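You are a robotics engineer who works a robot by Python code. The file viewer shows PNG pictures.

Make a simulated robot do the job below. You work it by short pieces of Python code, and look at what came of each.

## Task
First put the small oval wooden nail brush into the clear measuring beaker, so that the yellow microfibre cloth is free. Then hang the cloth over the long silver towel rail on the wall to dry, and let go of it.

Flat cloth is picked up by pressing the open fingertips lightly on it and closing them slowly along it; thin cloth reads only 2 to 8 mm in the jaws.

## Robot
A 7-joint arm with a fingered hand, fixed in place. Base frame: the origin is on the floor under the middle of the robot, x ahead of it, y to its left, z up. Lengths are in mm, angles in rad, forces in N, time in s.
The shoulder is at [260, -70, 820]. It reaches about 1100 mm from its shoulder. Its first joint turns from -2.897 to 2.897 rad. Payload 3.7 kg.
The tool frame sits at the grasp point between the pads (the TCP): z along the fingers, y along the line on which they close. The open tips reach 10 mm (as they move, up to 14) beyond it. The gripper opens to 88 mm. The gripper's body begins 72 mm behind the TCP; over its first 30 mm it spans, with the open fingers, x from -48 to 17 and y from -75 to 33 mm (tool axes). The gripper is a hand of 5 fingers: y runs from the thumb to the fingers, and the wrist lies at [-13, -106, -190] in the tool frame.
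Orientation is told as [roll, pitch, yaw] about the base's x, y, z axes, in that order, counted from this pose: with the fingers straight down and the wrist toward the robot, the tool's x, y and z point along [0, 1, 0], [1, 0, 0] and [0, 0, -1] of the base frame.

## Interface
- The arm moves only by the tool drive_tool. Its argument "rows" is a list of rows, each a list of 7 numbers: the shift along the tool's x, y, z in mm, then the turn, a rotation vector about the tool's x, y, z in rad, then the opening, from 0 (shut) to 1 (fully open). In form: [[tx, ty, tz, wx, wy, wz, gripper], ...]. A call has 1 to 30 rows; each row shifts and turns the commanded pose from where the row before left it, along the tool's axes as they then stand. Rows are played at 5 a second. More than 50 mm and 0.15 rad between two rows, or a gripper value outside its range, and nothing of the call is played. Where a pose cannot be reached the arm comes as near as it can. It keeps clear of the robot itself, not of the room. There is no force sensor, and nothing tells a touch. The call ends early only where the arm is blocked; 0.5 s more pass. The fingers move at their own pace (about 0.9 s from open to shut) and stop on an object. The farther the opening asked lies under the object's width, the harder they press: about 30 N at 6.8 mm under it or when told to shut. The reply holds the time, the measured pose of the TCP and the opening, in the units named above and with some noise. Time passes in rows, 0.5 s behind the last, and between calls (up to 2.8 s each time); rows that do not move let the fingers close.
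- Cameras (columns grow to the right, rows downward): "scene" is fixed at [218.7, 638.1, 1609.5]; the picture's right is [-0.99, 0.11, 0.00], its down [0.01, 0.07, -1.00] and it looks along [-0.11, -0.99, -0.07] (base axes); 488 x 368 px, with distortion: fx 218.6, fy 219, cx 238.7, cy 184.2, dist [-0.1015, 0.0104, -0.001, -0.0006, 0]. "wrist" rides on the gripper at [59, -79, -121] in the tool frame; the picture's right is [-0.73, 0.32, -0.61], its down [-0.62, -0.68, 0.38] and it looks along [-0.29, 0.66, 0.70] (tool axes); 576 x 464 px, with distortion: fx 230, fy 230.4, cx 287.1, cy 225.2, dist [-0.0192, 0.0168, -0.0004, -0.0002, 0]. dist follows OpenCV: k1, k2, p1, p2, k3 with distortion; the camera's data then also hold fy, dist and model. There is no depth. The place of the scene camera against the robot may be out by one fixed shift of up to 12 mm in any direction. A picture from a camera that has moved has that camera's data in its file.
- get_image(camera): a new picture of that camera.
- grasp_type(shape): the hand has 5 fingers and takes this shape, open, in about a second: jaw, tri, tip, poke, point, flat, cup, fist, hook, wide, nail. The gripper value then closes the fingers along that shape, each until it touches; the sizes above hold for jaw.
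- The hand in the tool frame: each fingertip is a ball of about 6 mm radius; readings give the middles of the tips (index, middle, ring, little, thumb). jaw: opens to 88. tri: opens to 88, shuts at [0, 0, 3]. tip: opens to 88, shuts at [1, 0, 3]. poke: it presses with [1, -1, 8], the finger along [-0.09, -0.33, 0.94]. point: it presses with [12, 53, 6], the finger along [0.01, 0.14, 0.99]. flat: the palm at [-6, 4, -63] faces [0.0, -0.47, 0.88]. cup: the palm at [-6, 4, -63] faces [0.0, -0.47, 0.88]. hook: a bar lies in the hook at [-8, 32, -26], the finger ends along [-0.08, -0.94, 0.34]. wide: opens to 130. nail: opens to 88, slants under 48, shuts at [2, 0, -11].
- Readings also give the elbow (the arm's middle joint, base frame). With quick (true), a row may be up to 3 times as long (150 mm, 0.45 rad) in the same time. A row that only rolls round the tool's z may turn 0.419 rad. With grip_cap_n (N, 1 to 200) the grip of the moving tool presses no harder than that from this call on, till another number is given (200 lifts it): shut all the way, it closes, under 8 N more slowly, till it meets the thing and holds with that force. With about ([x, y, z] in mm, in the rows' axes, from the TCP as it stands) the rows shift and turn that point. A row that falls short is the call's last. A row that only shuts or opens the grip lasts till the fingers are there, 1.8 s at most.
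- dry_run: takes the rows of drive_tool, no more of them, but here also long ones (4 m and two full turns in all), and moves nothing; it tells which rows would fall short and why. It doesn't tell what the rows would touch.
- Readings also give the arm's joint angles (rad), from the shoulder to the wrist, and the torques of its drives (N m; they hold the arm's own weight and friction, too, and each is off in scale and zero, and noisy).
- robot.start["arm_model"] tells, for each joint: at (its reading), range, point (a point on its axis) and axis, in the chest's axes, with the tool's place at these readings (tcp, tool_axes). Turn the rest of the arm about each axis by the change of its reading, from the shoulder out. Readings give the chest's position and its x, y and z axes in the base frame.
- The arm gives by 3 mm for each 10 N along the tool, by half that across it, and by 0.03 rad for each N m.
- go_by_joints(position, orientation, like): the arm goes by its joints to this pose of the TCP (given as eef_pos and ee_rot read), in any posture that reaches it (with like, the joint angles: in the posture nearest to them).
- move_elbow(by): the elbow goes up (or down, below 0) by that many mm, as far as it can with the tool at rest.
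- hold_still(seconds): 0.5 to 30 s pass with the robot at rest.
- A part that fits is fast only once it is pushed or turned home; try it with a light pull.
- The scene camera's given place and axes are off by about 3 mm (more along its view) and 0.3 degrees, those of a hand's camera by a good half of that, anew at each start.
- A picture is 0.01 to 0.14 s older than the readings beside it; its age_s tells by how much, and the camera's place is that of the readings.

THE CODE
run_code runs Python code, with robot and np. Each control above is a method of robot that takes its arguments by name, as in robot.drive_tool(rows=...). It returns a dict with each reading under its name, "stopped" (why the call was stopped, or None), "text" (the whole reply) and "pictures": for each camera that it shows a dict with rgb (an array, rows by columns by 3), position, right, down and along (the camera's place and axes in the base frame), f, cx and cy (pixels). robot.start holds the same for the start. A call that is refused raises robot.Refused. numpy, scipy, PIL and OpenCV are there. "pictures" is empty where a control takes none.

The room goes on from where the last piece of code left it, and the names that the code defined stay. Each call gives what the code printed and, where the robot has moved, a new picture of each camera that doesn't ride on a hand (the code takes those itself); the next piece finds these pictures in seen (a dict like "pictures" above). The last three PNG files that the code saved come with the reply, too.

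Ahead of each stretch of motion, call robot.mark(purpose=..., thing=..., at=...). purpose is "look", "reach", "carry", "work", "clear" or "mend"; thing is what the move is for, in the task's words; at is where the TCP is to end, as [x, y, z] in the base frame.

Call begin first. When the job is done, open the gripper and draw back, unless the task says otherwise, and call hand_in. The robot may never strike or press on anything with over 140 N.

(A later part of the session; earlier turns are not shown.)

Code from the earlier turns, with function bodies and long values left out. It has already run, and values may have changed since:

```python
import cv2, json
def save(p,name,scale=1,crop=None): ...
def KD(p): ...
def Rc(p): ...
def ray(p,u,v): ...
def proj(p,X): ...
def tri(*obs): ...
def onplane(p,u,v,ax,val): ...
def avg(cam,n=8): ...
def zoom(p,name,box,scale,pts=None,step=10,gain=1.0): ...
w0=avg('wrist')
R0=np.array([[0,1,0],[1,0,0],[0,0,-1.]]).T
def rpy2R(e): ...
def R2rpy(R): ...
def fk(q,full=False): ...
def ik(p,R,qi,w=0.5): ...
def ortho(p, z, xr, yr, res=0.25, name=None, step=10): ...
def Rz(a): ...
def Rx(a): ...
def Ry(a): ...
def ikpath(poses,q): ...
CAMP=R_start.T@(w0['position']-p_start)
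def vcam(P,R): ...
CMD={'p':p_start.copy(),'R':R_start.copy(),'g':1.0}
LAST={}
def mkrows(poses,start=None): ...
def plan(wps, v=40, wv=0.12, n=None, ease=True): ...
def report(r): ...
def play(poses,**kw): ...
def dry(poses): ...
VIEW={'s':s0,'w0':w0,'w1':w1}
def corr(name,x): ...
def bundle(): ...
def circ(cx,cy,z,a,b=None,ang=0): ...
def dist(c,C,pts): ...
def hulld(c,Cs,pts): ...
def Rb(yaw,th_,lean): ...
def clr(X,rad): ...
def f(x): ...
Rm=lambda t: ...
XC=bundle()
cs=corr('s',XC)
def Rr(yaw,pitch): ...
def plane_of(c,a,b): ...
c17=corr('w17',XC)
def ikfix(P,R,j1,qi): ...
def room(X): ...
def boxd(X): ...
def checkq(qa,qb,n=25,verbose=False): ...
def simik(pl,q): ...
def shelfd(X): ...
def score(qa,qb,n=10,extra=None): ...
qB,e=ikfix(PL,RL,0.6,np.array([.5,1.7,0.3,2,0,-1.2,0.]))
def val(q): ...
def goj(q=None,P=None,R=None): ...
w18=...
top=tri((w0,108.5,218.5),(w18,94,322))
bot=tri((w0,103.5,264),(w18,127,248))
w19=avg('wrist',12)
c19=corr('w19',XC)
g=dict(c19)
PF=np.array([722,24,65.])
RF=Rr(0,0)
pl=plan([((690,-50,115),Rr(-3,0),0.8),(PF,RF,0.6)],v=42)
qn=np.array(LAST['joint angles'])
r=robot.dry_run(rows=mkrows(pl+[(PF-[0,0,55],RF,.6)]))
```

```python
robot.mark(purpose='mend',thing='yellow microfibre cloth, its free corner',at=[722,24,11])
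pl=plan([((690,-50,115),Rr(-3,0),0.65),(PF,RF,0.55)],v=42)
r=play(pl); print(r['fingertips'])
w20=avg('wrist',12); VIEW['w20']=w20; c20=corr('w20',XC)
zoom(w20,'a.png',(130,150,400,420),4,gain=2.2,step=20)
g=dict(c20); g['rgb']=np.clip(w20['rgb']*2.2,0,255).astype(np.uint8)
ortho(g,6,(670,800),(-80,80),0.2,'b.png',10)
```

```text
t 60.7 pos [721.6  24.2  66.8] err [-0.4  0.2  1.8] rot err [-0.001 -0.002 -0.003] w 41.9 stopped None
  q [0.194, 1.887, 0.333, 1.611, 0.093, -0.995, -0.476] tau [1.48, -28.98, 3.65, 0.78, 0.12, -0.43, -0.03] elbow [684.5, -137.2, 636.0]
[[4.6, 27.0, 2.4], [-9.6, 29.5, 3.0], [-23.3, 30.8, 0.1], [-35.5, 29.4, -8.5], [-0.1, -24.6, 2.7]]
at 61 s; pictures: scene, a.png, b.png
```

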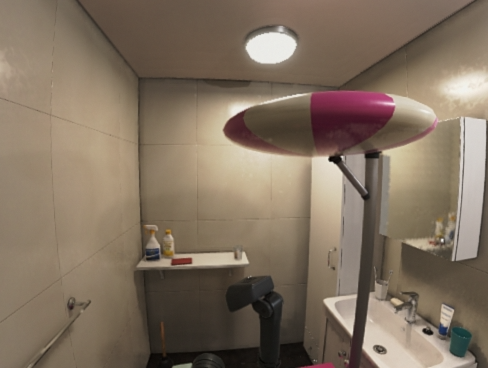

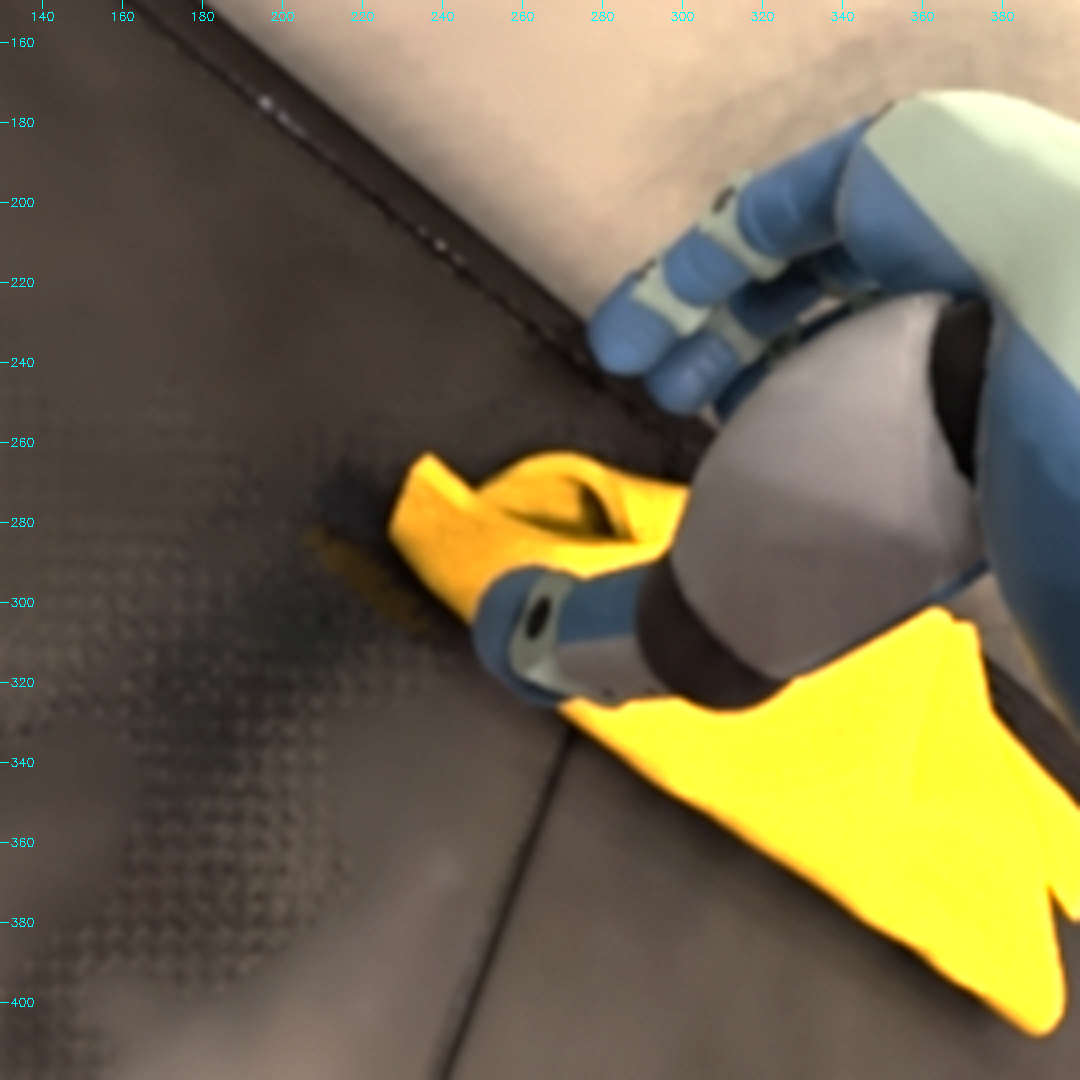

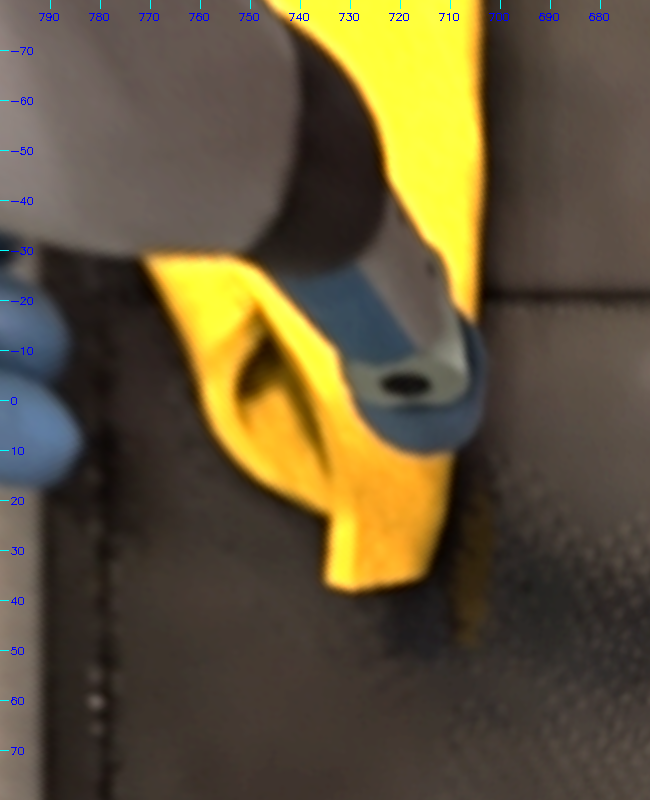

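```python
poses=[((721,25,z),RF,0.5) for z in (56,40,26,16,11,9.5)]
r=play(poses); print(r['fingertips'])
w21=avg('wrist',4); zoom(w21,'a.png',(170,150,400,380),4,gain=2.2,step=20)
if r['stopped'] is None:
    P=CMD['p']
    r=play([(P,RF,g) for g in (0.42,0.34,0.26,0.18,0.10,0.0)],grip_cap_n=30); print(r['fingertips'])
    w22=avg('wrist',4); zoom(w22,'b.png',(170,150,400,380),4,gain=2.2,step=20)
```

```text
t 62.4 pos [721.4  27.   12. ] err [0.4 2.  2.5] rot err [-0.002 -0.006 -0.002] w 44.2 stopped None
  q [0.166, 1.998, 0.321, 1.44, 0.072, -0.937, -0.456] tau [1.56, -25.44, 2.35, 0.68, 0.26, 0.19, 0.02] elbow [663.9, -127.0, 588.0]
[[4.7, 28.3, 2.8], [-9.0, 27.4, 3.5], [-22.2, 27.7, -0.2], [-35.6, 30.4, -10.4], [0.5, -28.9, 1.7]]
t 65.0 pos [721.2  26.6  10.1] err [0.2 1.6 0.6] rot err [-0.    -0.002 -0.002] w 7.1 stopped None
  q [0.166, 2.0, 0.321, 1.438, 0.072, -0.934, -0.456] tau [1.55, -26.94, 2.67, 1.15, 0.28, -0.04, -0.05] elbow [663.6, -122.2, 589.9]
[[5.7, 9.4, 3.1], [-9.2, 10.6, 1.3], [-22.2, 6.2, 0.3], [-35.4, 7.2, -10.2], [0.7, -0.5, -2.1]]
at 65 s; pictures: scene, a.png, b.png
```

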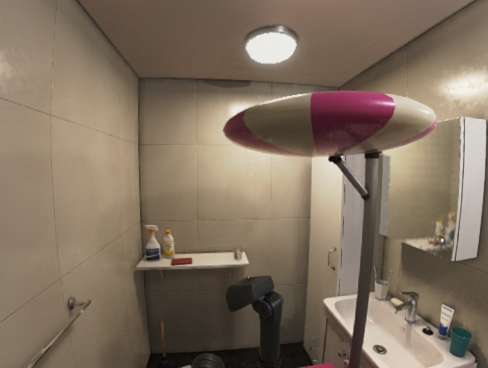

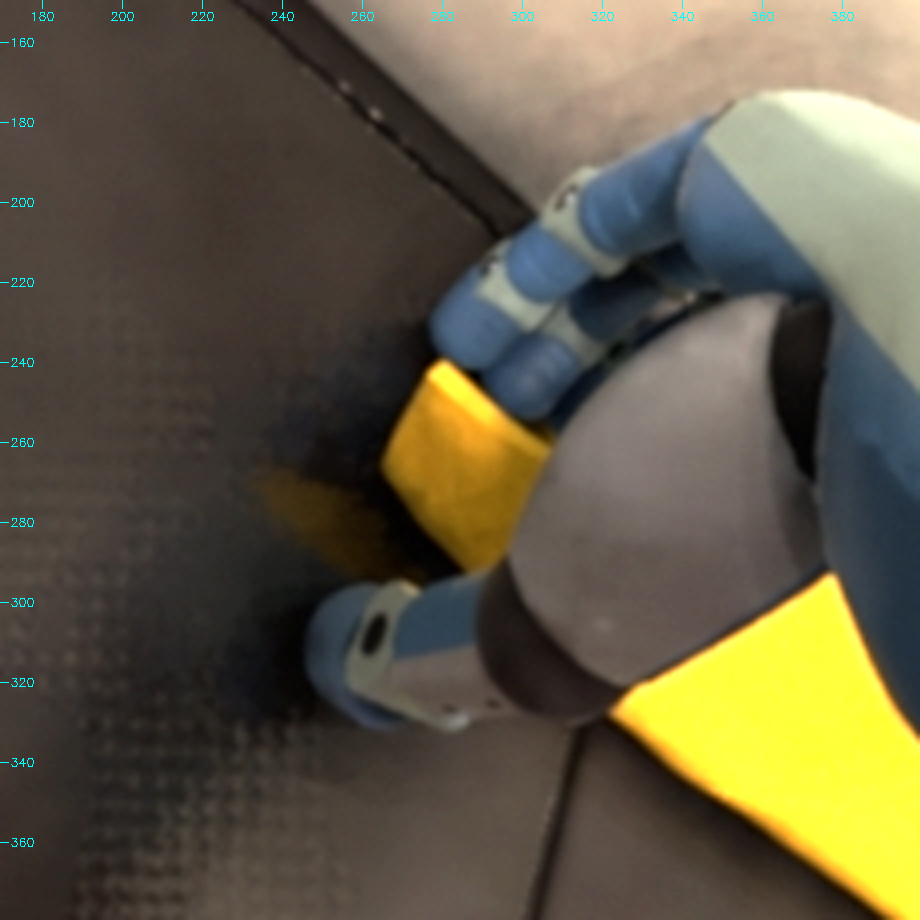

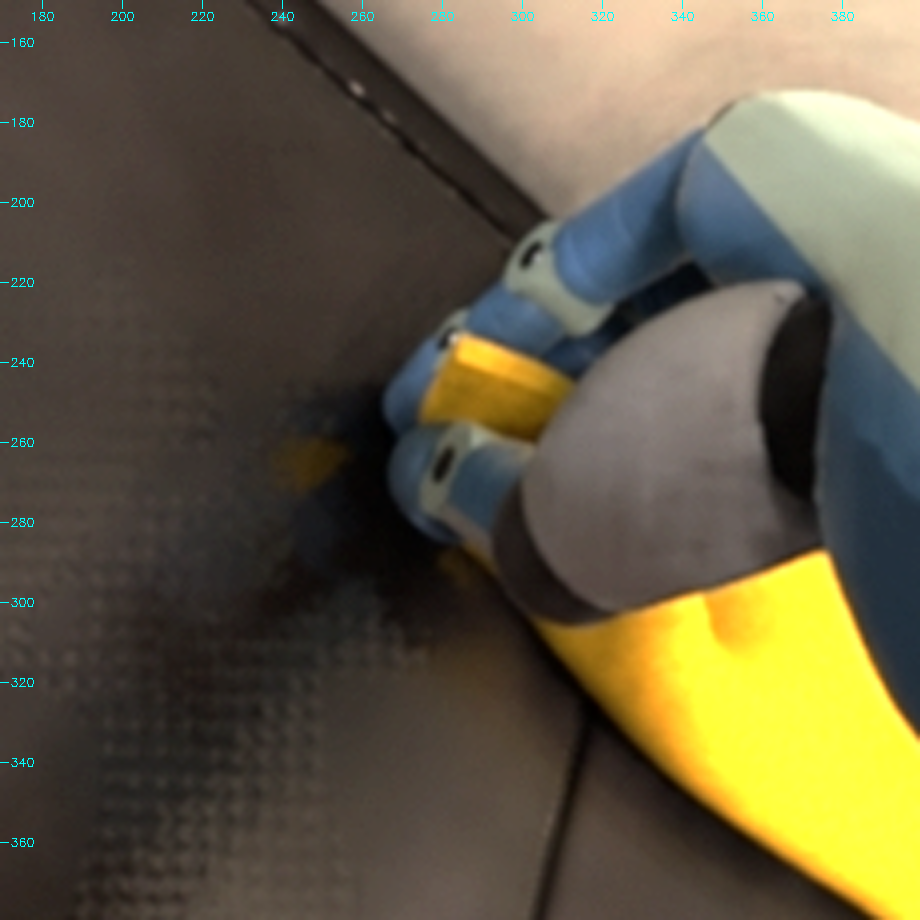

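```python
qn=np.array(LAST['joint angles'])
for wps in ([((715,12,50),Rr(0,0),0),((665,-130,150),Rr(-12,0),0),((600,-340,300),Rr(-40,0),0)],
            [((712,5,50),Rr(0,0),0),((650,-160,130),Rr(-8,0),0),((570,-400,310),Rr(-30,0),0)],
            [((712,5,50),Rr(0,0),0),((650,-160,130),Rr(-8,-5),0),((560,-420,310),Rr(-20,-10),0)]):
    pl=plan(wps,v=36); qs=simik(pl,qn)
    print(len(pl),[fk(q,True)[2][3].round().tolist() for q in qs[::3]],qs[-1].round(2),max(fk(q,True)[2][3][0] for q in qs).round())
```

```text
16 [[669.0, -130.0, 599.0], [686.0, -180.0, 658.0], [675.0, -255.0, 706.0], [652.0, -321.0, 762.0], [614.0, -377.0, 828.0], [582.0, -406.0, 880.0]] [ 0.81  1.35  0.1   2.23  0.02 -1.08 -0.14] 686.0
18 [[668.0, -131.0, 599.0], [681.0, -184.0, 650.0], [667.0, -258.0, 685.0], [645.0, -323.0, 734.0], [613.0, -378.0, 797.0], [571.0, -418.0, 872.0]] [ 0.88  1.31 -0.05  2.19 -0.31 -1.   -0.1 ] 681.0
18 [[669.0, -131.0, 599.0], [683.0, -187.0, 655.0], [669.0, -264.0, 699.0], [644.0, -331.0, 756.0], [605.0, -388.0, 824.0], [552.0, -429.0, 900.0]] [ 0.94  1.25 -0.04  2.11 -0.47 -0.68 -0.15] 683.0
at 65 s; pictures: none, as the robot has not moved
```

```python
robot.mark(purpose='carry',thing='yellow microfibre cloth',at=[585,-390,330])
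wps=[((713,8,50),Rr(0,0),0),((655,-150,140),Rr(-10,0),0),((585,-390,330),Rr(-35,0),0)]
pl=plan(wps,v=36)
rr=robot.dry_run(rows=mkrows(pl)); print(rr['text'])
if 'every row is in reach' in rr['text']:
    r=play(pl); print(r['fingertips'])
    w23=avg('wrist',3); zoom(w23,'a.png',(0,0,576,464),2,gain=1.6,step=40)
```

```text
every row is in reach
fingertips at the last pose, as now bent (base frame): [[595.0, -390.0, 326.0], [588.0, -403.0, 329.0], [576.0, -412.0, 330.0], [570.0, -423.0, 340.0], [585.0, -389.0, 332.0]]
t 69.2 pos [ 584.9 -391.2  329.4] err [-0.1 -1.2 -0.6] rot err [0.003 0.003 0.004] w 1.6 stopped None
  q [0.876, 1.257, 0.01, 2.229, -0.183, -0.977, -0.117] tau [2.2, -31.3, -0.2, 0.95, 0.13, -0.5, 0.02] elbow [555.8, -418.2, 923.6]
[[5.8, 6.4, 4.5], [-7.4, 10.2, 2.3], [-23.8, 1.8, -0.1], [-35.6, 2.3, -9.7], [0.0, 0.5, -0.9]]
at 69 s; pictures: scene, a.png
```

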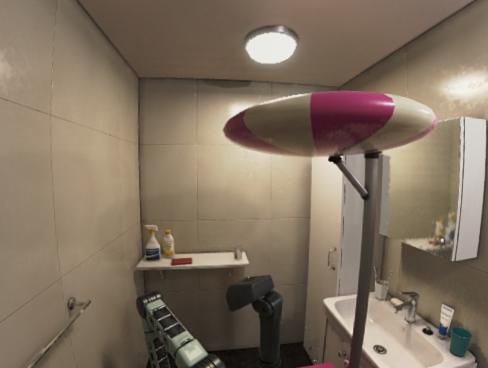

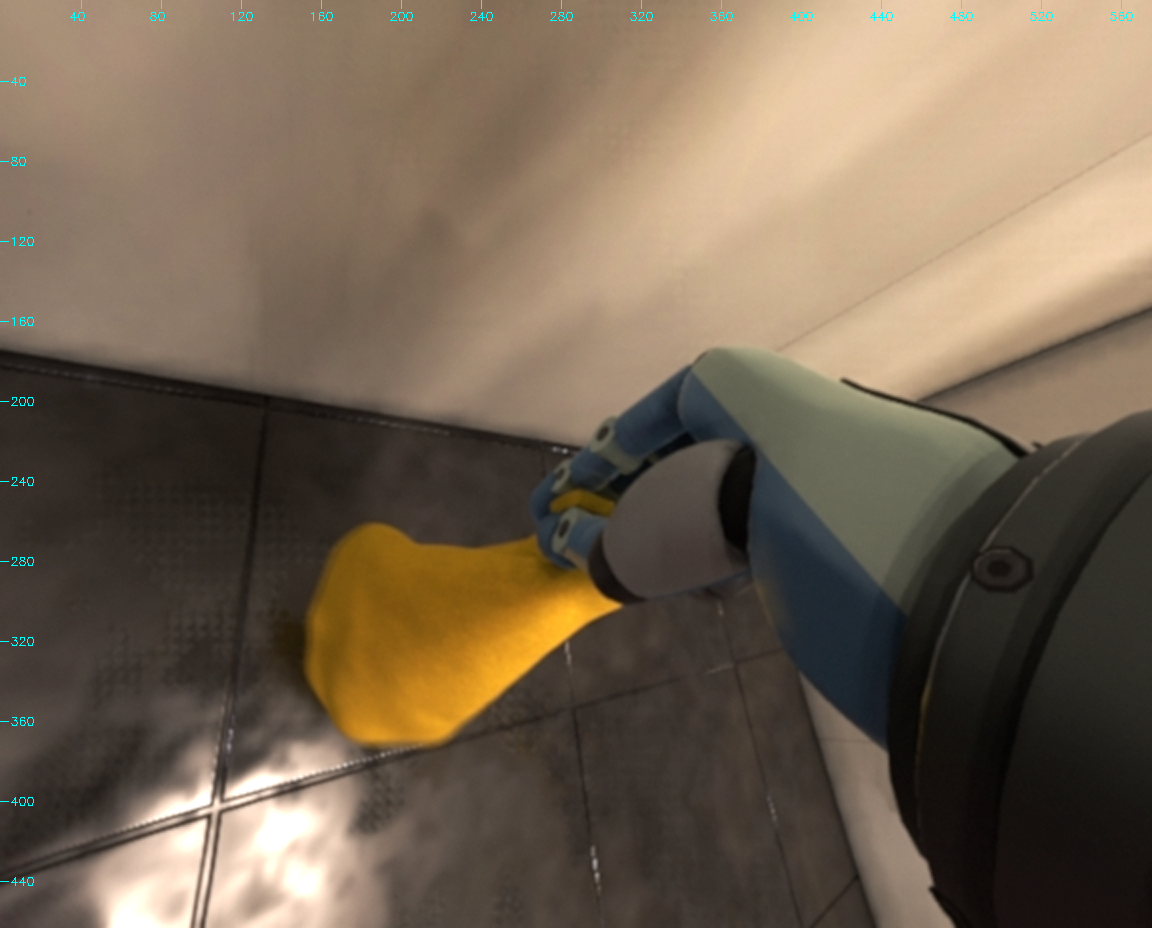

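```python
qn=np.array(LAST['joint angles'])
PA2=np.array([650,-20,1370.]); RA2=Rr(0,25)
for q in ([0.95,-0.15,0,2.15,-.2,0.6,.1],[0.9,-0.3,0,2.15,-.2,0.65,.1],[0.9,-0.35,0,2.05,-.2,0.7,.1],[0.8,-0.45,0,2.1,-.2,0.7,.1],[0.9,-0.3,0,2.25,-.2,0.6,.1]):
    q=np.array(q); p,R=fk(q)
    pl=plan([(PA2,RA2,0)],v=44) if False else None
    old=dict(CMD); CMD['p'],CMD['R']=p,R; pl=plan([(PA2,RA2,0)],v=44); CMD.update(old)
    qs=simik(pl,q)
    print(q,p.round(),R[:,2].round(2),[float(v) for v in checkq(qn,q).values()],np.round(score(qn,q,20,[(0,0,-260),(0,0,-130)])),qs[-1].round(2),qs[:,5].min().round(2),fk(qs[-1],True)[2][3].round())
```

```text
[ 0.95 -0.15  0.    2.15 -0.2   0.6   0.1 ] [ 512. -446.  955.] [-0.16  0.01 -0.99] [179.0, 114.0, 74.0, 120.0] [ 61. 120.   0.] [ 0.43 -0.41  0.28  1.47  0.24  0.99 -0.12] 0.61 [ 131.    0. 1265.]
[ 0.9  -0.3   0.    2.15 -0.2   0.65  0.1 ] [ 508. -407. 1015.] [-0.1  -0.08 -0.99] [171.0, 99.0, 74.0, 144.0] [ 61. 144.   0.] [ 0.38 -0.4   0.26  1.47  0.2   0.98 -0.09] 0.66 [ 130.   -8. 1266.]
[ 0.9  -0.35  0.    2.05 -0.2   0.7   0.1 ] [ 508. -410. 1083.] [-0.04 -0.16 -0.99] [161.0, 85.0, 74.0, 168.0] [ 61. 168.   0.] [ 0.37 -0.4   0.26  1.47  0.2   0.98 -0.09] 0.71 [ 129.   -9. 1266.]
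[ 0.8  -0.45  0.    2.1  -0.2   0.7   0.1 ] [ 516. -358. 1096.] [ 0.01 -0.2  -0.98] [150.0, 68.0, 74.0, 178.0] [ 61. 177.   0.] [ 0.31 -0.39  0.23  1.47  0.16  0.98 -0.06] 0.72 [ 128.  -18. 1266.]
[ 0.9  -0.3   0.    2.25 -0.2   0.6   0.1 ] [ 497. -392.  969.] [-0.13 -0.04 -0.99] [181.0, 110.0, 74.0, 131.0] [ 61. 131.   0.] [ 0.37 -0.4   0.25  1.47  0.2   0.98 -0.09] 0.62 [ 129.   -9. 1266.]
at 69 s; pictures: none, as the robot has not moved
```

```python
robot.mark(purpose='carry',thing='yellow microfibre cloth to the long silver towel rail',at=PA2.tolist())
qU=np.array([0.85,-0.33,0,2.15,-.2,.65,.1]); print(checkq(qn,qU))
r=goj(qU); print(r['fingertips'])
pl=plan([((585,-230,1235),Rr(-24,12),0),(PA2,RA2,0)],v=42)
rr=robot.dry_run(rows=mkrows(pl)); print(rr['text'])
wq=avg('wrist',1); hsv=cv2.cvtColor(wq['rgb'],cv2.COLOR_RGB2HSV); m=(hsv[...,0]>15)&(hsv[...,0]<32)&(hsv[...,1]>170); print('yellow px',m.sum())
if 'every row is in reach' in rr['text'] and m[240:400,130:330].sum()>3000:
    r=play(pl); print(r['fingertips'])
w24=avg('wrist',3); s24=avg('scene',3); save(w24,'w.png',2); zoom(s24,'c.png',(20,190,180,368),6,gain=1.3)
```

```text
{'arm': np.float64(162.0), 'hand': np.float64(88.0), 'box': np.float64(74.0), 'dev': np.float64(148.0)}
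t 75.2 pos [ 520.4 -390.7 1026.2] err [-0.218 -0.593 -1.385] rot err [-0.002  0.002  0.002] w 1.8 stopped None
  q [0.831, -0.332, -0.016, 2.15, -0.208, 0.649, 0.103] tau [1.74, -4.08, -0.25, -12.14, 0.22, -0.68, -0.04] elbow [182.0, 12.5, 1275.6]
[[5.8, 6.4, 4.5], [-7.4, 10.2, 2.3], [-23.8, 1.8, -0.1], [-35.6, 2.3, -9.7], [-0.1, 2.2, -1.0]]
every row is in reach
fingertips at the last pose, as now bent (base frame): [[658.0, -14.0, 1369.0], [660.0, -28.0, 1371.0], [652.0, -43.0, 1371.0], [649.0, -55.0, 1380.0], [651.0, -20.0, 1372.0]]
yellow px 13811
t 78.8 pos [ 648.3  -20.1 1367.9] err [-1.7 -0.1 -2.1] rot err [-0.003  0.004  0.002] w 1.0 stopped None
  q [0.344, -0.401, 0.244, 1.47, 0.18, 0.984, -0.075] tau [1.43, -0.28, -1.49, -10.13, 0.44, -0.92, -0.05] elbow [124.2, -12.9, 1266.4]
[[5.8, 6.4, 4.5], [-9.5, 9.2, 2.9], [-23.8, 1.8, -0.1], [-35.6, 2.3, -9.7], [0.3, 3.2, -0.6]]
at 79 s; pictures: scene, w.png, c.png
```

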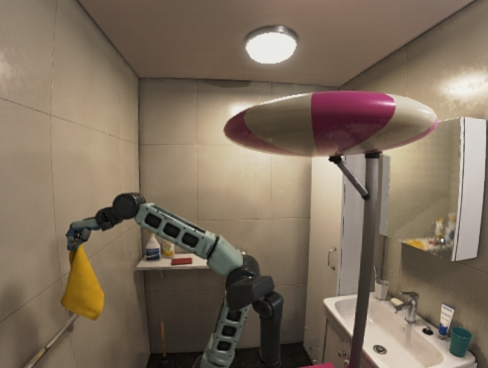

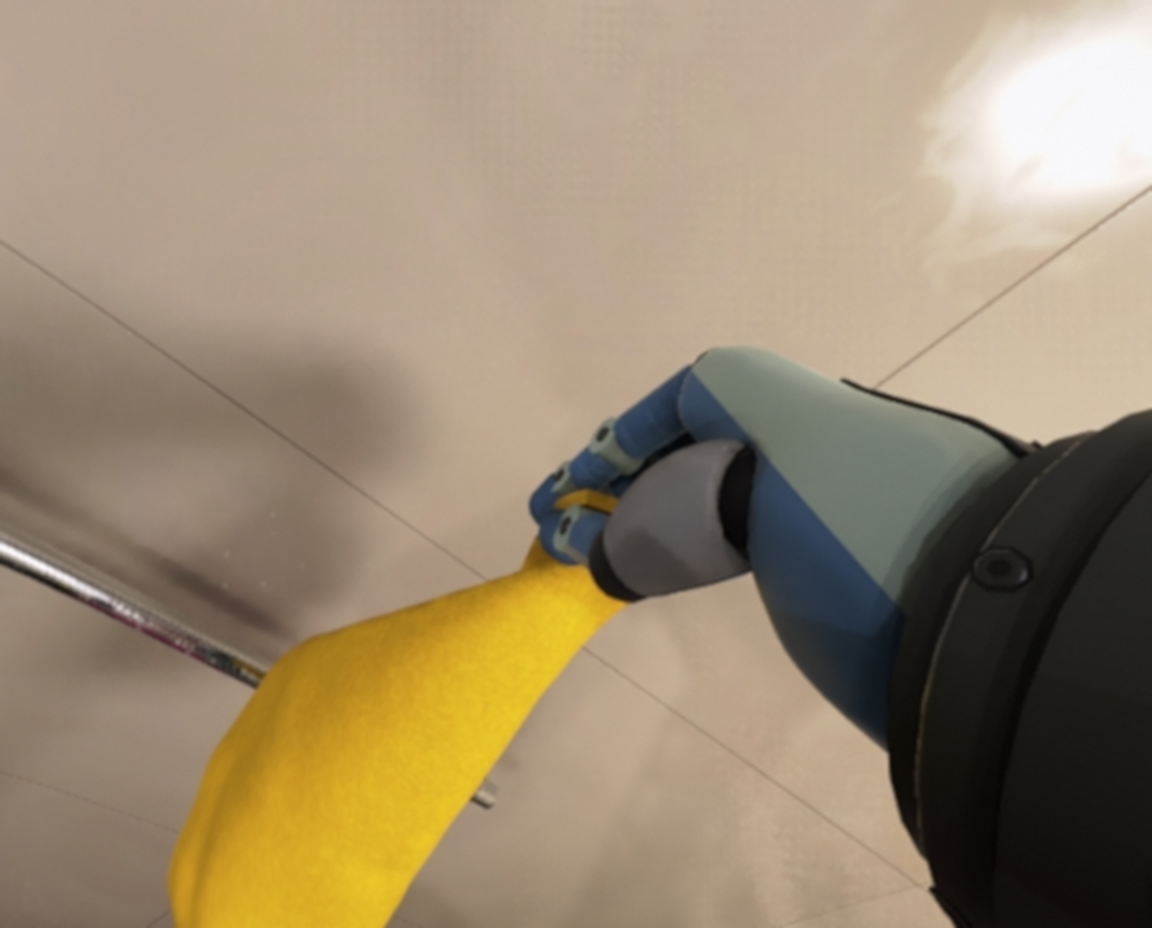

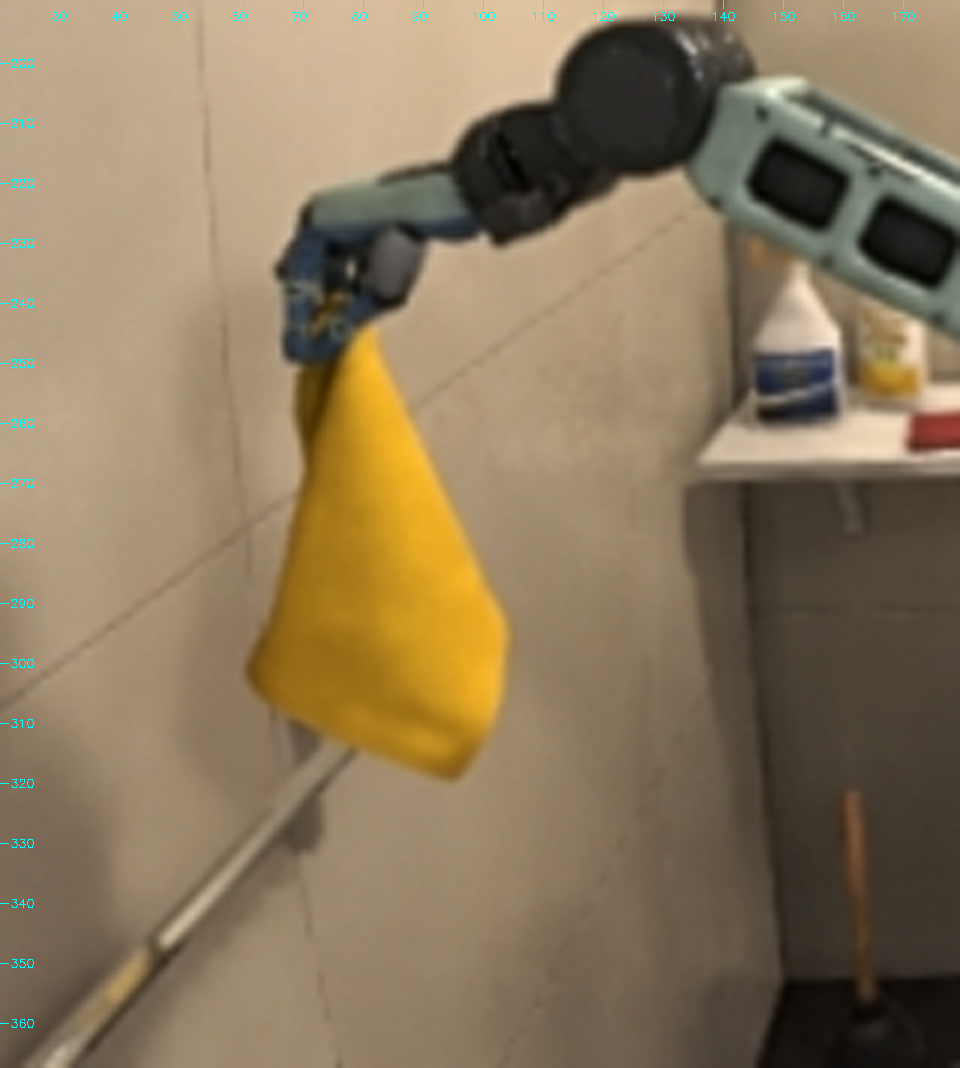

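```python
w24=avg('wrist',8); s24=avg('scene',8); VIEW['w24']=w24; c24=corr('w24',XC)
zoom(w24,'a.png',(40,220,340,464),4,step=20); zoom(s24,'c.png',(45,225,125,335),10,gain=1.2)
for uv in [(61,301.5),(95.5,319.5),(104,295),(80,244)]:
    print(uv,[onplane(cs,*uv,1,y).round().tolist() for y in (-80,-40,0,40)],[proj(c24,onplane(cs,*uv,1,y))[0].round().tolist() for y in (-80,-40,0,40)])
```

```text
(61, 301.5) [[755.0, -80.0, 1147.0], [725.0, -40.0, 1172.0], [695.0, 0.0, 1198.0], [665.0, 40.0, 1223.0]] [[215.0, 329.0], [194.0, 325.0], [165.0, 318.0], [122.0, 309.0]]
(95.5, 319.5) [[638.0, -80.0, 1080.0], [615.0, -40.0, 1109.0], [591.0, 0.0, 1138.0], [568.0, 40.0, 1167.0]] [[148.0, 446.0], [109.0, 457.0], [47.0, 475.0], [-73.0, 519.0]]
(104, 295) [[597.0, -80.0, 1176.0], [575.0, -40.0, 1199.0], [554.0, 0.0, 1223.0], [533.0, 40.0, 1247.0]] [[173.0, 479.0], [121.0, 502.0], [23.0, 551.0], [-305.0, 749.0]]
(80, 244) [[662.0, -80.0, 1358.0], [637.0, -40.0, 1371.0], [612.0, 0.0, 1385.0], [587.0, 40.0, 1398.0]] [[330.0, 307.0], [309.0, 293.0], [273.0, 269.0], [197.0, 220.0]]
at 82 s; pictures: a.png, c.png
```

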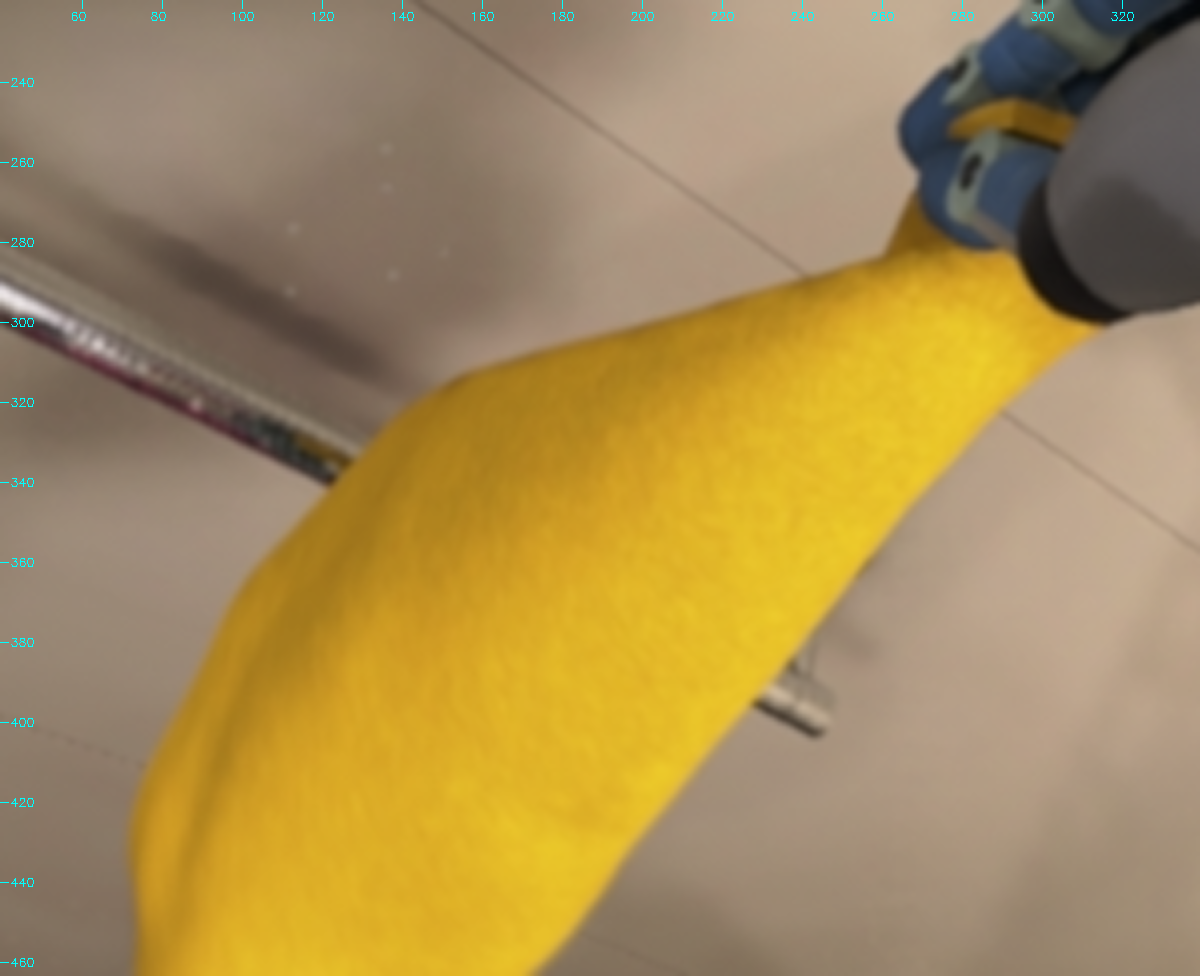

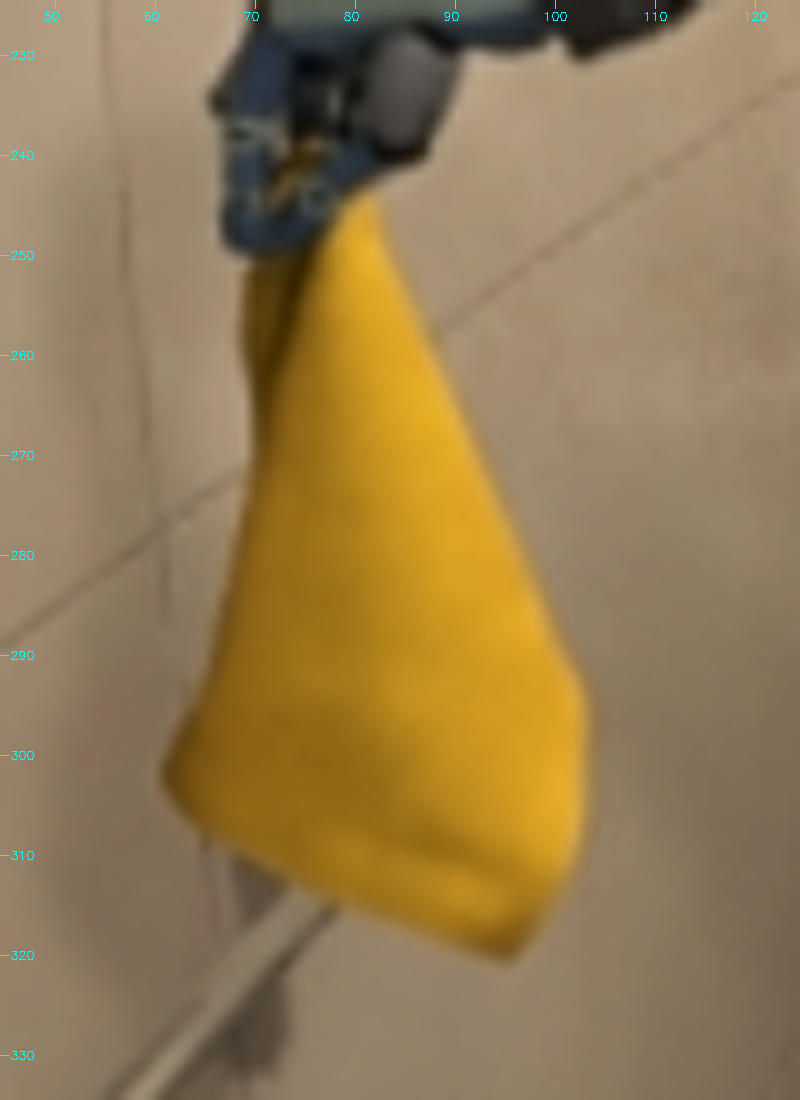

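```python
def Rl(yaw,lean): return Ry(-lean)@Rz(yaw)@R0
qn=np.array(LAST['joint angles'])
HB={'cam':(CAMP,24),'wrist':(np.array([-13,-106,-190.]),55),'flange':(np.array([-13,-60,-130.]),42),'thumbbase':(np.array([5,-40,-65.]),18),'knuck':(np.array([8,28,-62.]),14),'pip':(np.array([6,32,-28.]),9),'tip':(np.array([5,5,3.]),8)}
def xmax(R): return {k:round((R@v)[0]+r) for k,(v,r) in HB.items()}
for yaw,lean in((-100,30),(-120,35),(-135,42)):
    R=Rl(yaw,lean); print(yaw,lean,xmax(R))
    q=qn
    for P,RR in [((665,-10,1360),R),((768,-10,1345),R),((768,-10,1200),R),((700,-10,1150),R),((640,-10,1060),Rl(yaw,lean-10)),((680,-10,960),Rl(yaw,lean-10))]:
        q,e=ikpath([(P,RR)],q); print('  ',P,q.round(2),round(e,1),fk(q,True)[2][3].round())
```

```text
-100 30 {'cam': 26, 'wrist': -35, 'flange': -25, 'thumbbase': -4, 'knuck': -14, 'pip': -5, 'tip': 13}
   (665, -10, 1360) [ 1.51 -0.52  0.97  1.11  0.03  1.71  1.46] 0.0 [ 282.  143. 1236.]
   (768, -10, 1345) [ 1.92 -0.53  1.32  0.92  0.11  1.71  1.5 ] 0.0 [ 376.  126. 1229.]
   (768, -10, 1200) [ 1.61 -0.65  1.15  1.47  0.12  1.35  1.57] 0.0 [ 309.  194. 1203.]
   (700, -10, 1150) [ 1.38 -0.73  0.97  1.75  0.13  1.25  1.55] 0.0 [ 238.  224. 1183.]
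   (640, -10, 1060) [ 1.27 -0.8   0.95  1.98  0.11  1.25  1.5 ] 0.0 [ 199.  241. 1164.]
   (680, -10, 960) [ 1.39 -0.81  1.17  2.11  0.19  1.04  1.57] 0.0 [ 238.  258. 1152.]
-120 35 {'cam': 29, 'wrist': -20, 'flange': -17, 'thumbbase': 1, 'knuck': -27, 'pip': -16, 'tip': 11}
   (665, -10, 1360) [ 1.66 -0.53  1.    1.03  0.14  1.88  1.73] 0.0 [ 315.  142. 1234.]
   (768, -10, 1345) [ 2.07 -0.56  1.32  0.81  0.26  1.91  1.78] 0.0 [ 411.  118. 1221.]
   (768, -10, 1200) [ 1.72 -0.69  1.15  1.41  0.26  1.52  1.81] 0.0 [ 341.  202. 1192.]
   (700, -10, 1150) [ 1.49 -0.77  0.97  1.69  0.26  1.42  1.78] 0.0 [ 270.  237. 1173.]
   (640, -10, 1060) [ 1.38 -0.84  0.95  1.94  0.21  1.4   1.72] 0.0 [ 232.  260. 1151.]
   (680, -10, 960) [ 1.48 -0.87  1.16  2.06  0.32  1.21  1.77] 0.0 [ 268.  277. 1134.]
-135 42 {'cam': 16, 'wrist': -23, 'flange': -20, 'thumbbase': -2, 'knuck': -38, 'pip': -23, 'tip': 10}
   (665, -10, 1360) [ 1.69 -0.53  0.97  1.03  0.26  1.94  1.99] 0.0 [ 320.  140. 1234.]
   (768, -10, 1345) [ 2.09 -0.55  1.3   0.81  0.38  1.96  2.05] 0.0 [ 413.  113. 1223.]
   (768, -10, 1200) [ 1.74 -0.69  1.12  1.41  0.38  1.58  2.03] 0.0 [ 346.  203. 1190.]
   (700, -10, 1150) [ 1.52 -0.78  0.94  1.7   0.37  1.47  1.98] 0.0 [ 278.  239. 1170.]
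   (640, -10, 1060) [ 1.42 -0.85  0.92  1.94  0.32  1.46  1.91] 0.0 [ 242.  264. 1147.]
   (680, -10, 960) [ 1.51 -0.89  1.12  2.07  0.43  1.27  1.95] 0.0 [ 276.  280. 1130.]
at 82 s; pictures: none, as the robot has not moved
```

```python
RT=Rl(-115,35); PT_=np.array([690,-30,1362.])
pl=plan([(PT_,RT,0)],v=40,wv=0.125); print(len(pl))
print(max(max(P[0]+v for v in xmax(R).values()) for P,R,g in pl))
rr=robot.dry_run(rows=mkrows(pl+plan([((765,-30,1345),RT,0)],n=1)[-1:])) if False else robot.dry_run(rows=mkrows(pl+[((765,-30,1345),RT,0),((765,-30,1200),RT,0)])); print(rr['text'])
if 'every row is in reach' in rr['text']:
    robot.mark(purpose='carry',thing='yellow microfibre cloth over the long silver towel rail',at=PT_.tolist())
    r=play(pl); print(r['fingertips'])
```

```text
19
716.0
every row is in reach
fingertips at the last pose, as now bent (base frame): [[769.0, -39.0, 1198.0], [757.0, -34.0, 1190.0], [747.0, -22.0, 1187.0], [732.0, -18.0, 1189.0], [764.0, -33.0, 1200.0]]
t 87.2 pos [ 689.5  -30.2 1363.1] err [-0.5 -0.2  1.1] rot err [-0.004 -0.    -0.002] w 0.6 stopped None
  q [1.667, -0.468, 1.1, 1.019, 0.044, 1.801, 1.717] tau [2.05, 11.11, -4.23, -7.24, -0.18, -0.46, 0.0] elbow [315.7, 117.3, 1244.1]
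[[5.2, 5.2, 3.4], [-8.6, 12.1, 2.7], [-23.8, 1.8, -0.1], [-35.6, 2.3, -9.7], [-2.0, 3.0, -1.0]]
at 87 s; pictures: scene
```

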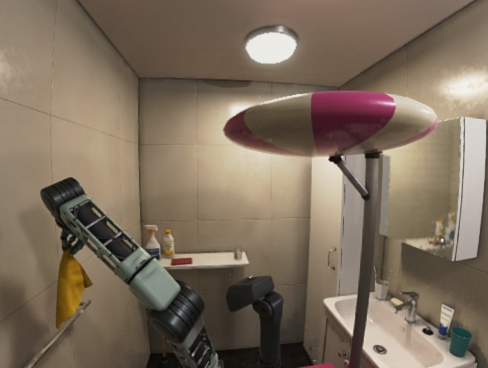

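```python
w25=avg('wrist',4); s25=avg('scene',4); VIEW['w25']=w25; c25=corr('w25',XC)
zoom(w25,'a.png',(0,0,576,464),2,step=40); zoom(s25,'c.png',(20,190,180,368),6,gain=1.3)
```

```text
at 89 s; pictures: a.png, c.png
```

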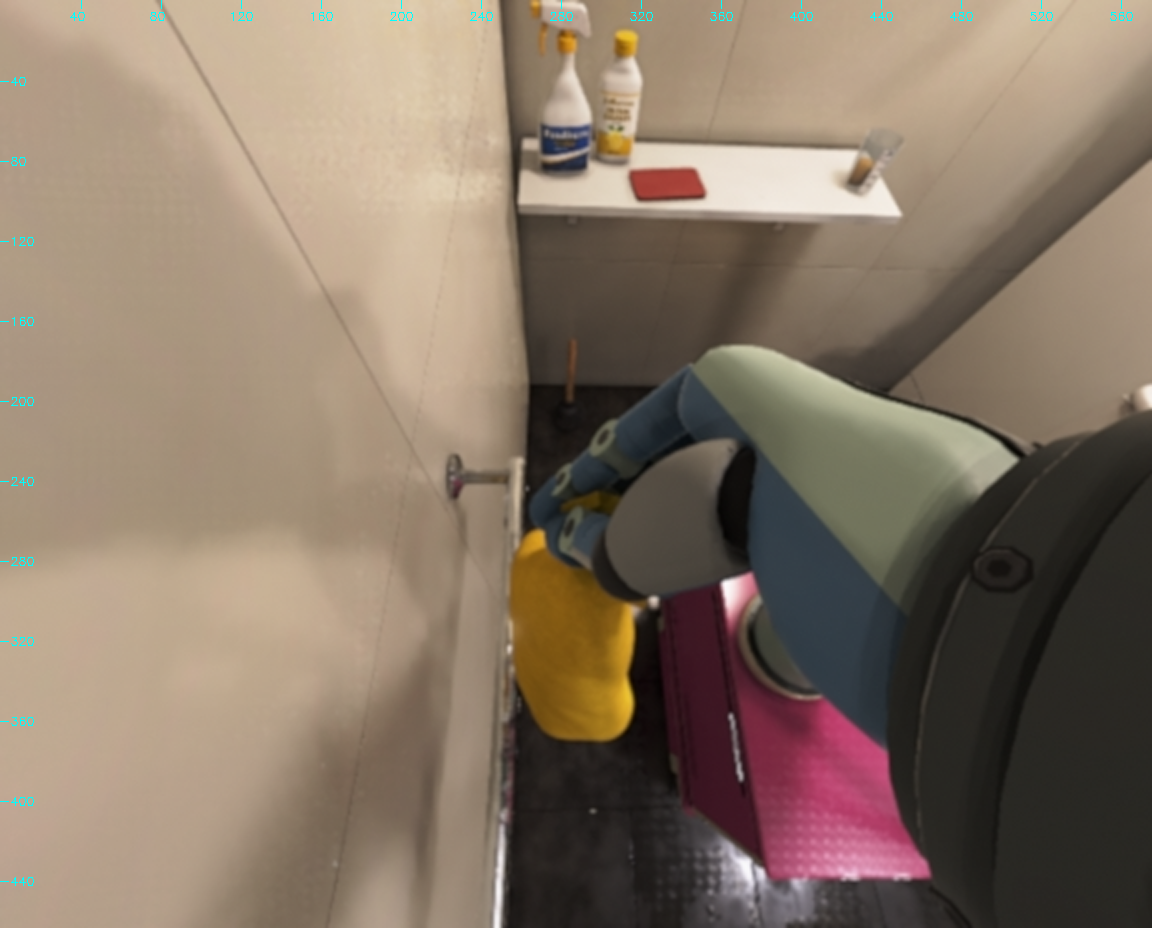

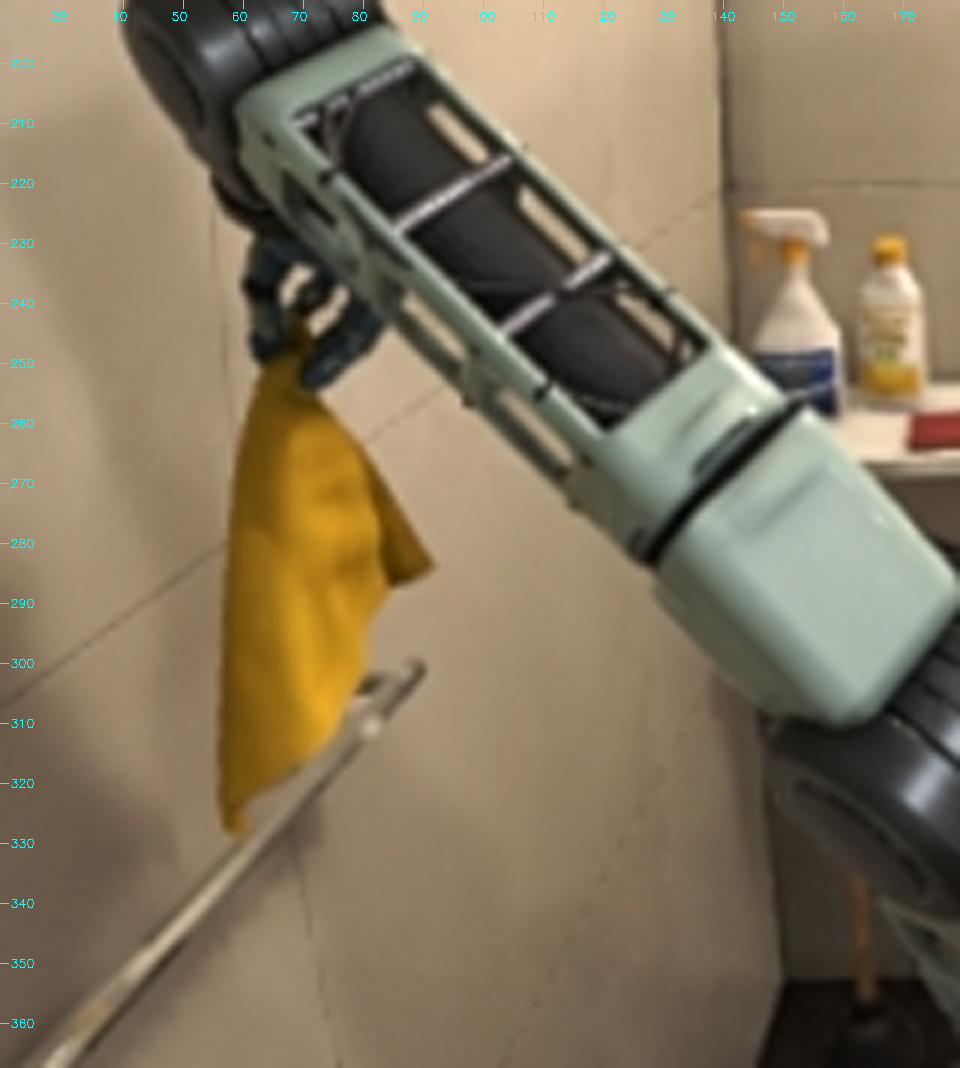

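```python
print(c25['position'])
for uv in [(58.5,329),(56.5,300),(91.5,284),(76,311),(84,288)]:
    print(uv,[onplane(cs,*uv,1,y).round().tolist() for y in (-100,-60,-20,20,60)],[proj(c25,onplane(cs,*uv,1,y))[0].round().tolist() for y in (-100,-60,-20,20,60)])
for uv in [(255,295),(258,330),(275,369),(300,370),(316,352),(317,315)]:
    print(uv,[onplane(c25,*uv,2,z).round().tolist() for z in (1110,1160,1210,1260)])
zoom(w25,'a.png',(220,220,350,390),6,gain=1.3)
```

```text
[ 692.262   19.16  1507.747]
(58.5, 329) [[799.0, -100.0, 1020.0], [767.0, -60.0, 1051.0], [736.0, -20.0, 1083.0], [704.0, 20.0, 1115.0], [672.0, 60.0, 1146.0]] [[225.0, 286.0], [236.0, 303.0], [250.0, 324.0], [268.0, 350.0], [291.0, 385.0]]
(56.5, 300) [[787.0, -100.0, 1140.0], [756.0, -60.0, 1165.0], [725.0, -20.0, 1190.0], [694.0, 20.0, 1215.0], [663.0, 60.0, 1240.0]] [[218.0, 268.0], [233.0, 289.0], [251.0, 316.0], [274.0, 350.0], [306.0, 398.0]]
(91.5, 284) [[648.0, -100.0, 1205.0], [624.0, -60.0, 1227.0], [601.0, -20.0, 1248.0], [577.0, 20.0, 1270.0], [554.0, 60.0, 1291.0]] [[308.0, 253.0], [330.0, 277.0], [359.0, 307.0], [398.0, 348.0], [455.0, 407.0]]
(76, 311) [[719.0, -100.0, 1098.0], [691.0, -60.0, 1126.0], [664.0, -20.0, 1153.0], [637.0, 20.0, 1180.0], [609.0, 60.0, 1207.0]] [[262.0, 275.0], [277.0, 294.0], [295.0, 319.0], [319.0, 349.0], [352.0, 391.0]]
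(84, 288) [[677.0, -100.0, 1190.0], [652.0, -60.0, 1212.0], [627.0, -20.0, 1234.0], [602.0, 20.0, 1257.0], [577.0, 60.0, 1279.0]] [[287.0, 257.0], [307.0, 280.0], [333.0, 310.0], [368.0, 349.0], [417.0, 404.0]]
(255, 295) [[728.0, -62.0, 1110.0], [723.0, -52.0, 1160.0], [719.0, -42.0, 1210.0], [714.0, -32.0, 1260.0]]
(258, 330) [[720.0, -8.0, 1110.0], [717.0, -5.0, 1160.0], [713.0, -1.0, 1210.0], [710.0, 2.0, 1260.0]]
(275, 369) [[693.0, 45.0, 1110.0], [693.0, 41.0, 1160.0], [693.0, 38.0, 1210.0], [693.0, 35.0, 1260.0]]
(300, 370) [[656.0, 46.0, 1110.0], [661.0, 43.0, 1160.0], [665.0, 40.0, 1210.0], [670.0, 36.0, 1260.0]]
(316, 352) [[630.0, 23.0, 1110.0], [638.0, 23.0, 1160.0], [646.0, 22.0, 1210.0], [654.0, 22.0, 1260.0]]
(317, 315) [[625.0, -30.0, 1110.0], [633.0, -24.0, 1160.0], [642.0, -17.0, 1210.0], [650.0, -11.0, 1260.0]]
at 89 s; pictures: a.png
```

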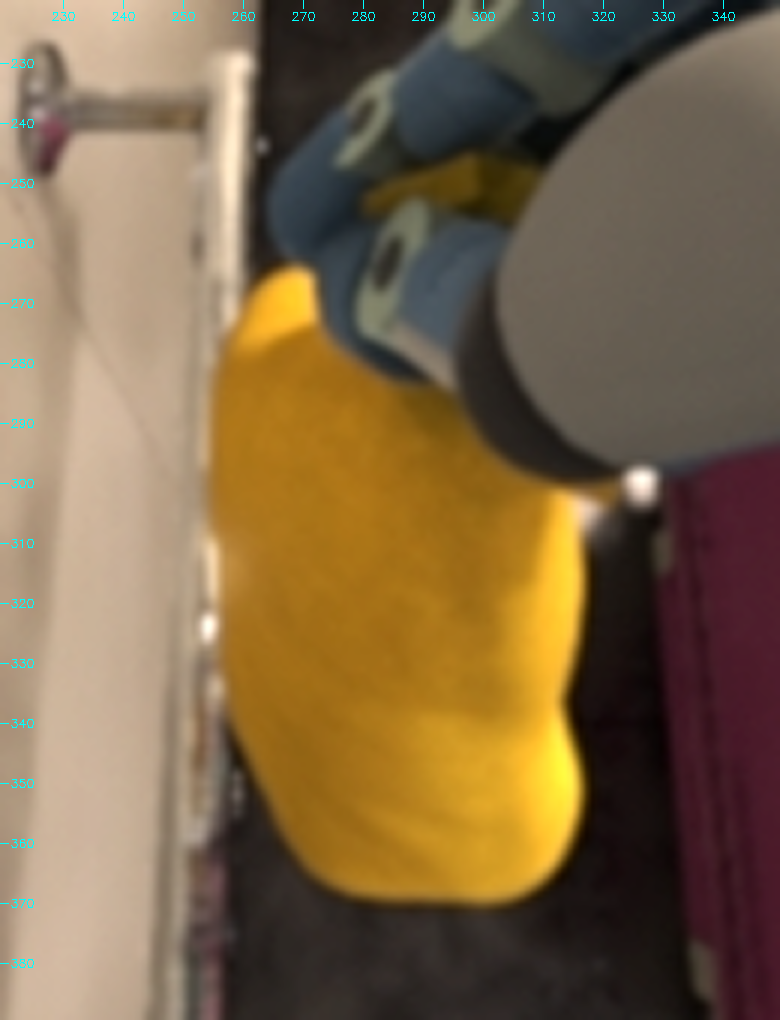

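```python
robot.mark(purpose='carry',thing='yellow microfibre cloth over the long silver towel rail',at=[762,-30,1240])
pl=plan([((745,-30,1356),RT,0),((762,-30,1325),RT,0),((762,-30,1240),RT,0)],v=20); print(len(pl))
r=play(pl); print(r['fingertips'])
w26=avg('wrist',3); s26=avg('scene',3); VIEW['w26']=w26; c26=corr('w26',XC)
zoom(w26,'a.png',(150,150,420,464),3,step=20,gain=1.2); zoom(s26,'c.png',(10,240,140,368),7,gain=1.3)
```

```text
11
t 91.3 pos [ 761.4  -29.7 1240. ] err [-0.6  0.3  0. ] rot err [-0.004 -0.    -0.002] w 0.6 stopped None
  q [1.676, -0.578, 1.173, 1.344, 0.12, 1.51, 1.792] tau [1.5, 13.05, -6.29, -8.46, -0.16, -0.48, -0.06] elbow [325.8, 165.8, 1220.5]
[[5.2, 5.2, 3.4], [-8.6, 12.1, 2.7], [-23.8, 1.8, -0.1], [-35.6, 2.3, -9.7], [-2.0, 3.0, -1.0]]
at 91 s; pictures: scene, a.png, c.png
```

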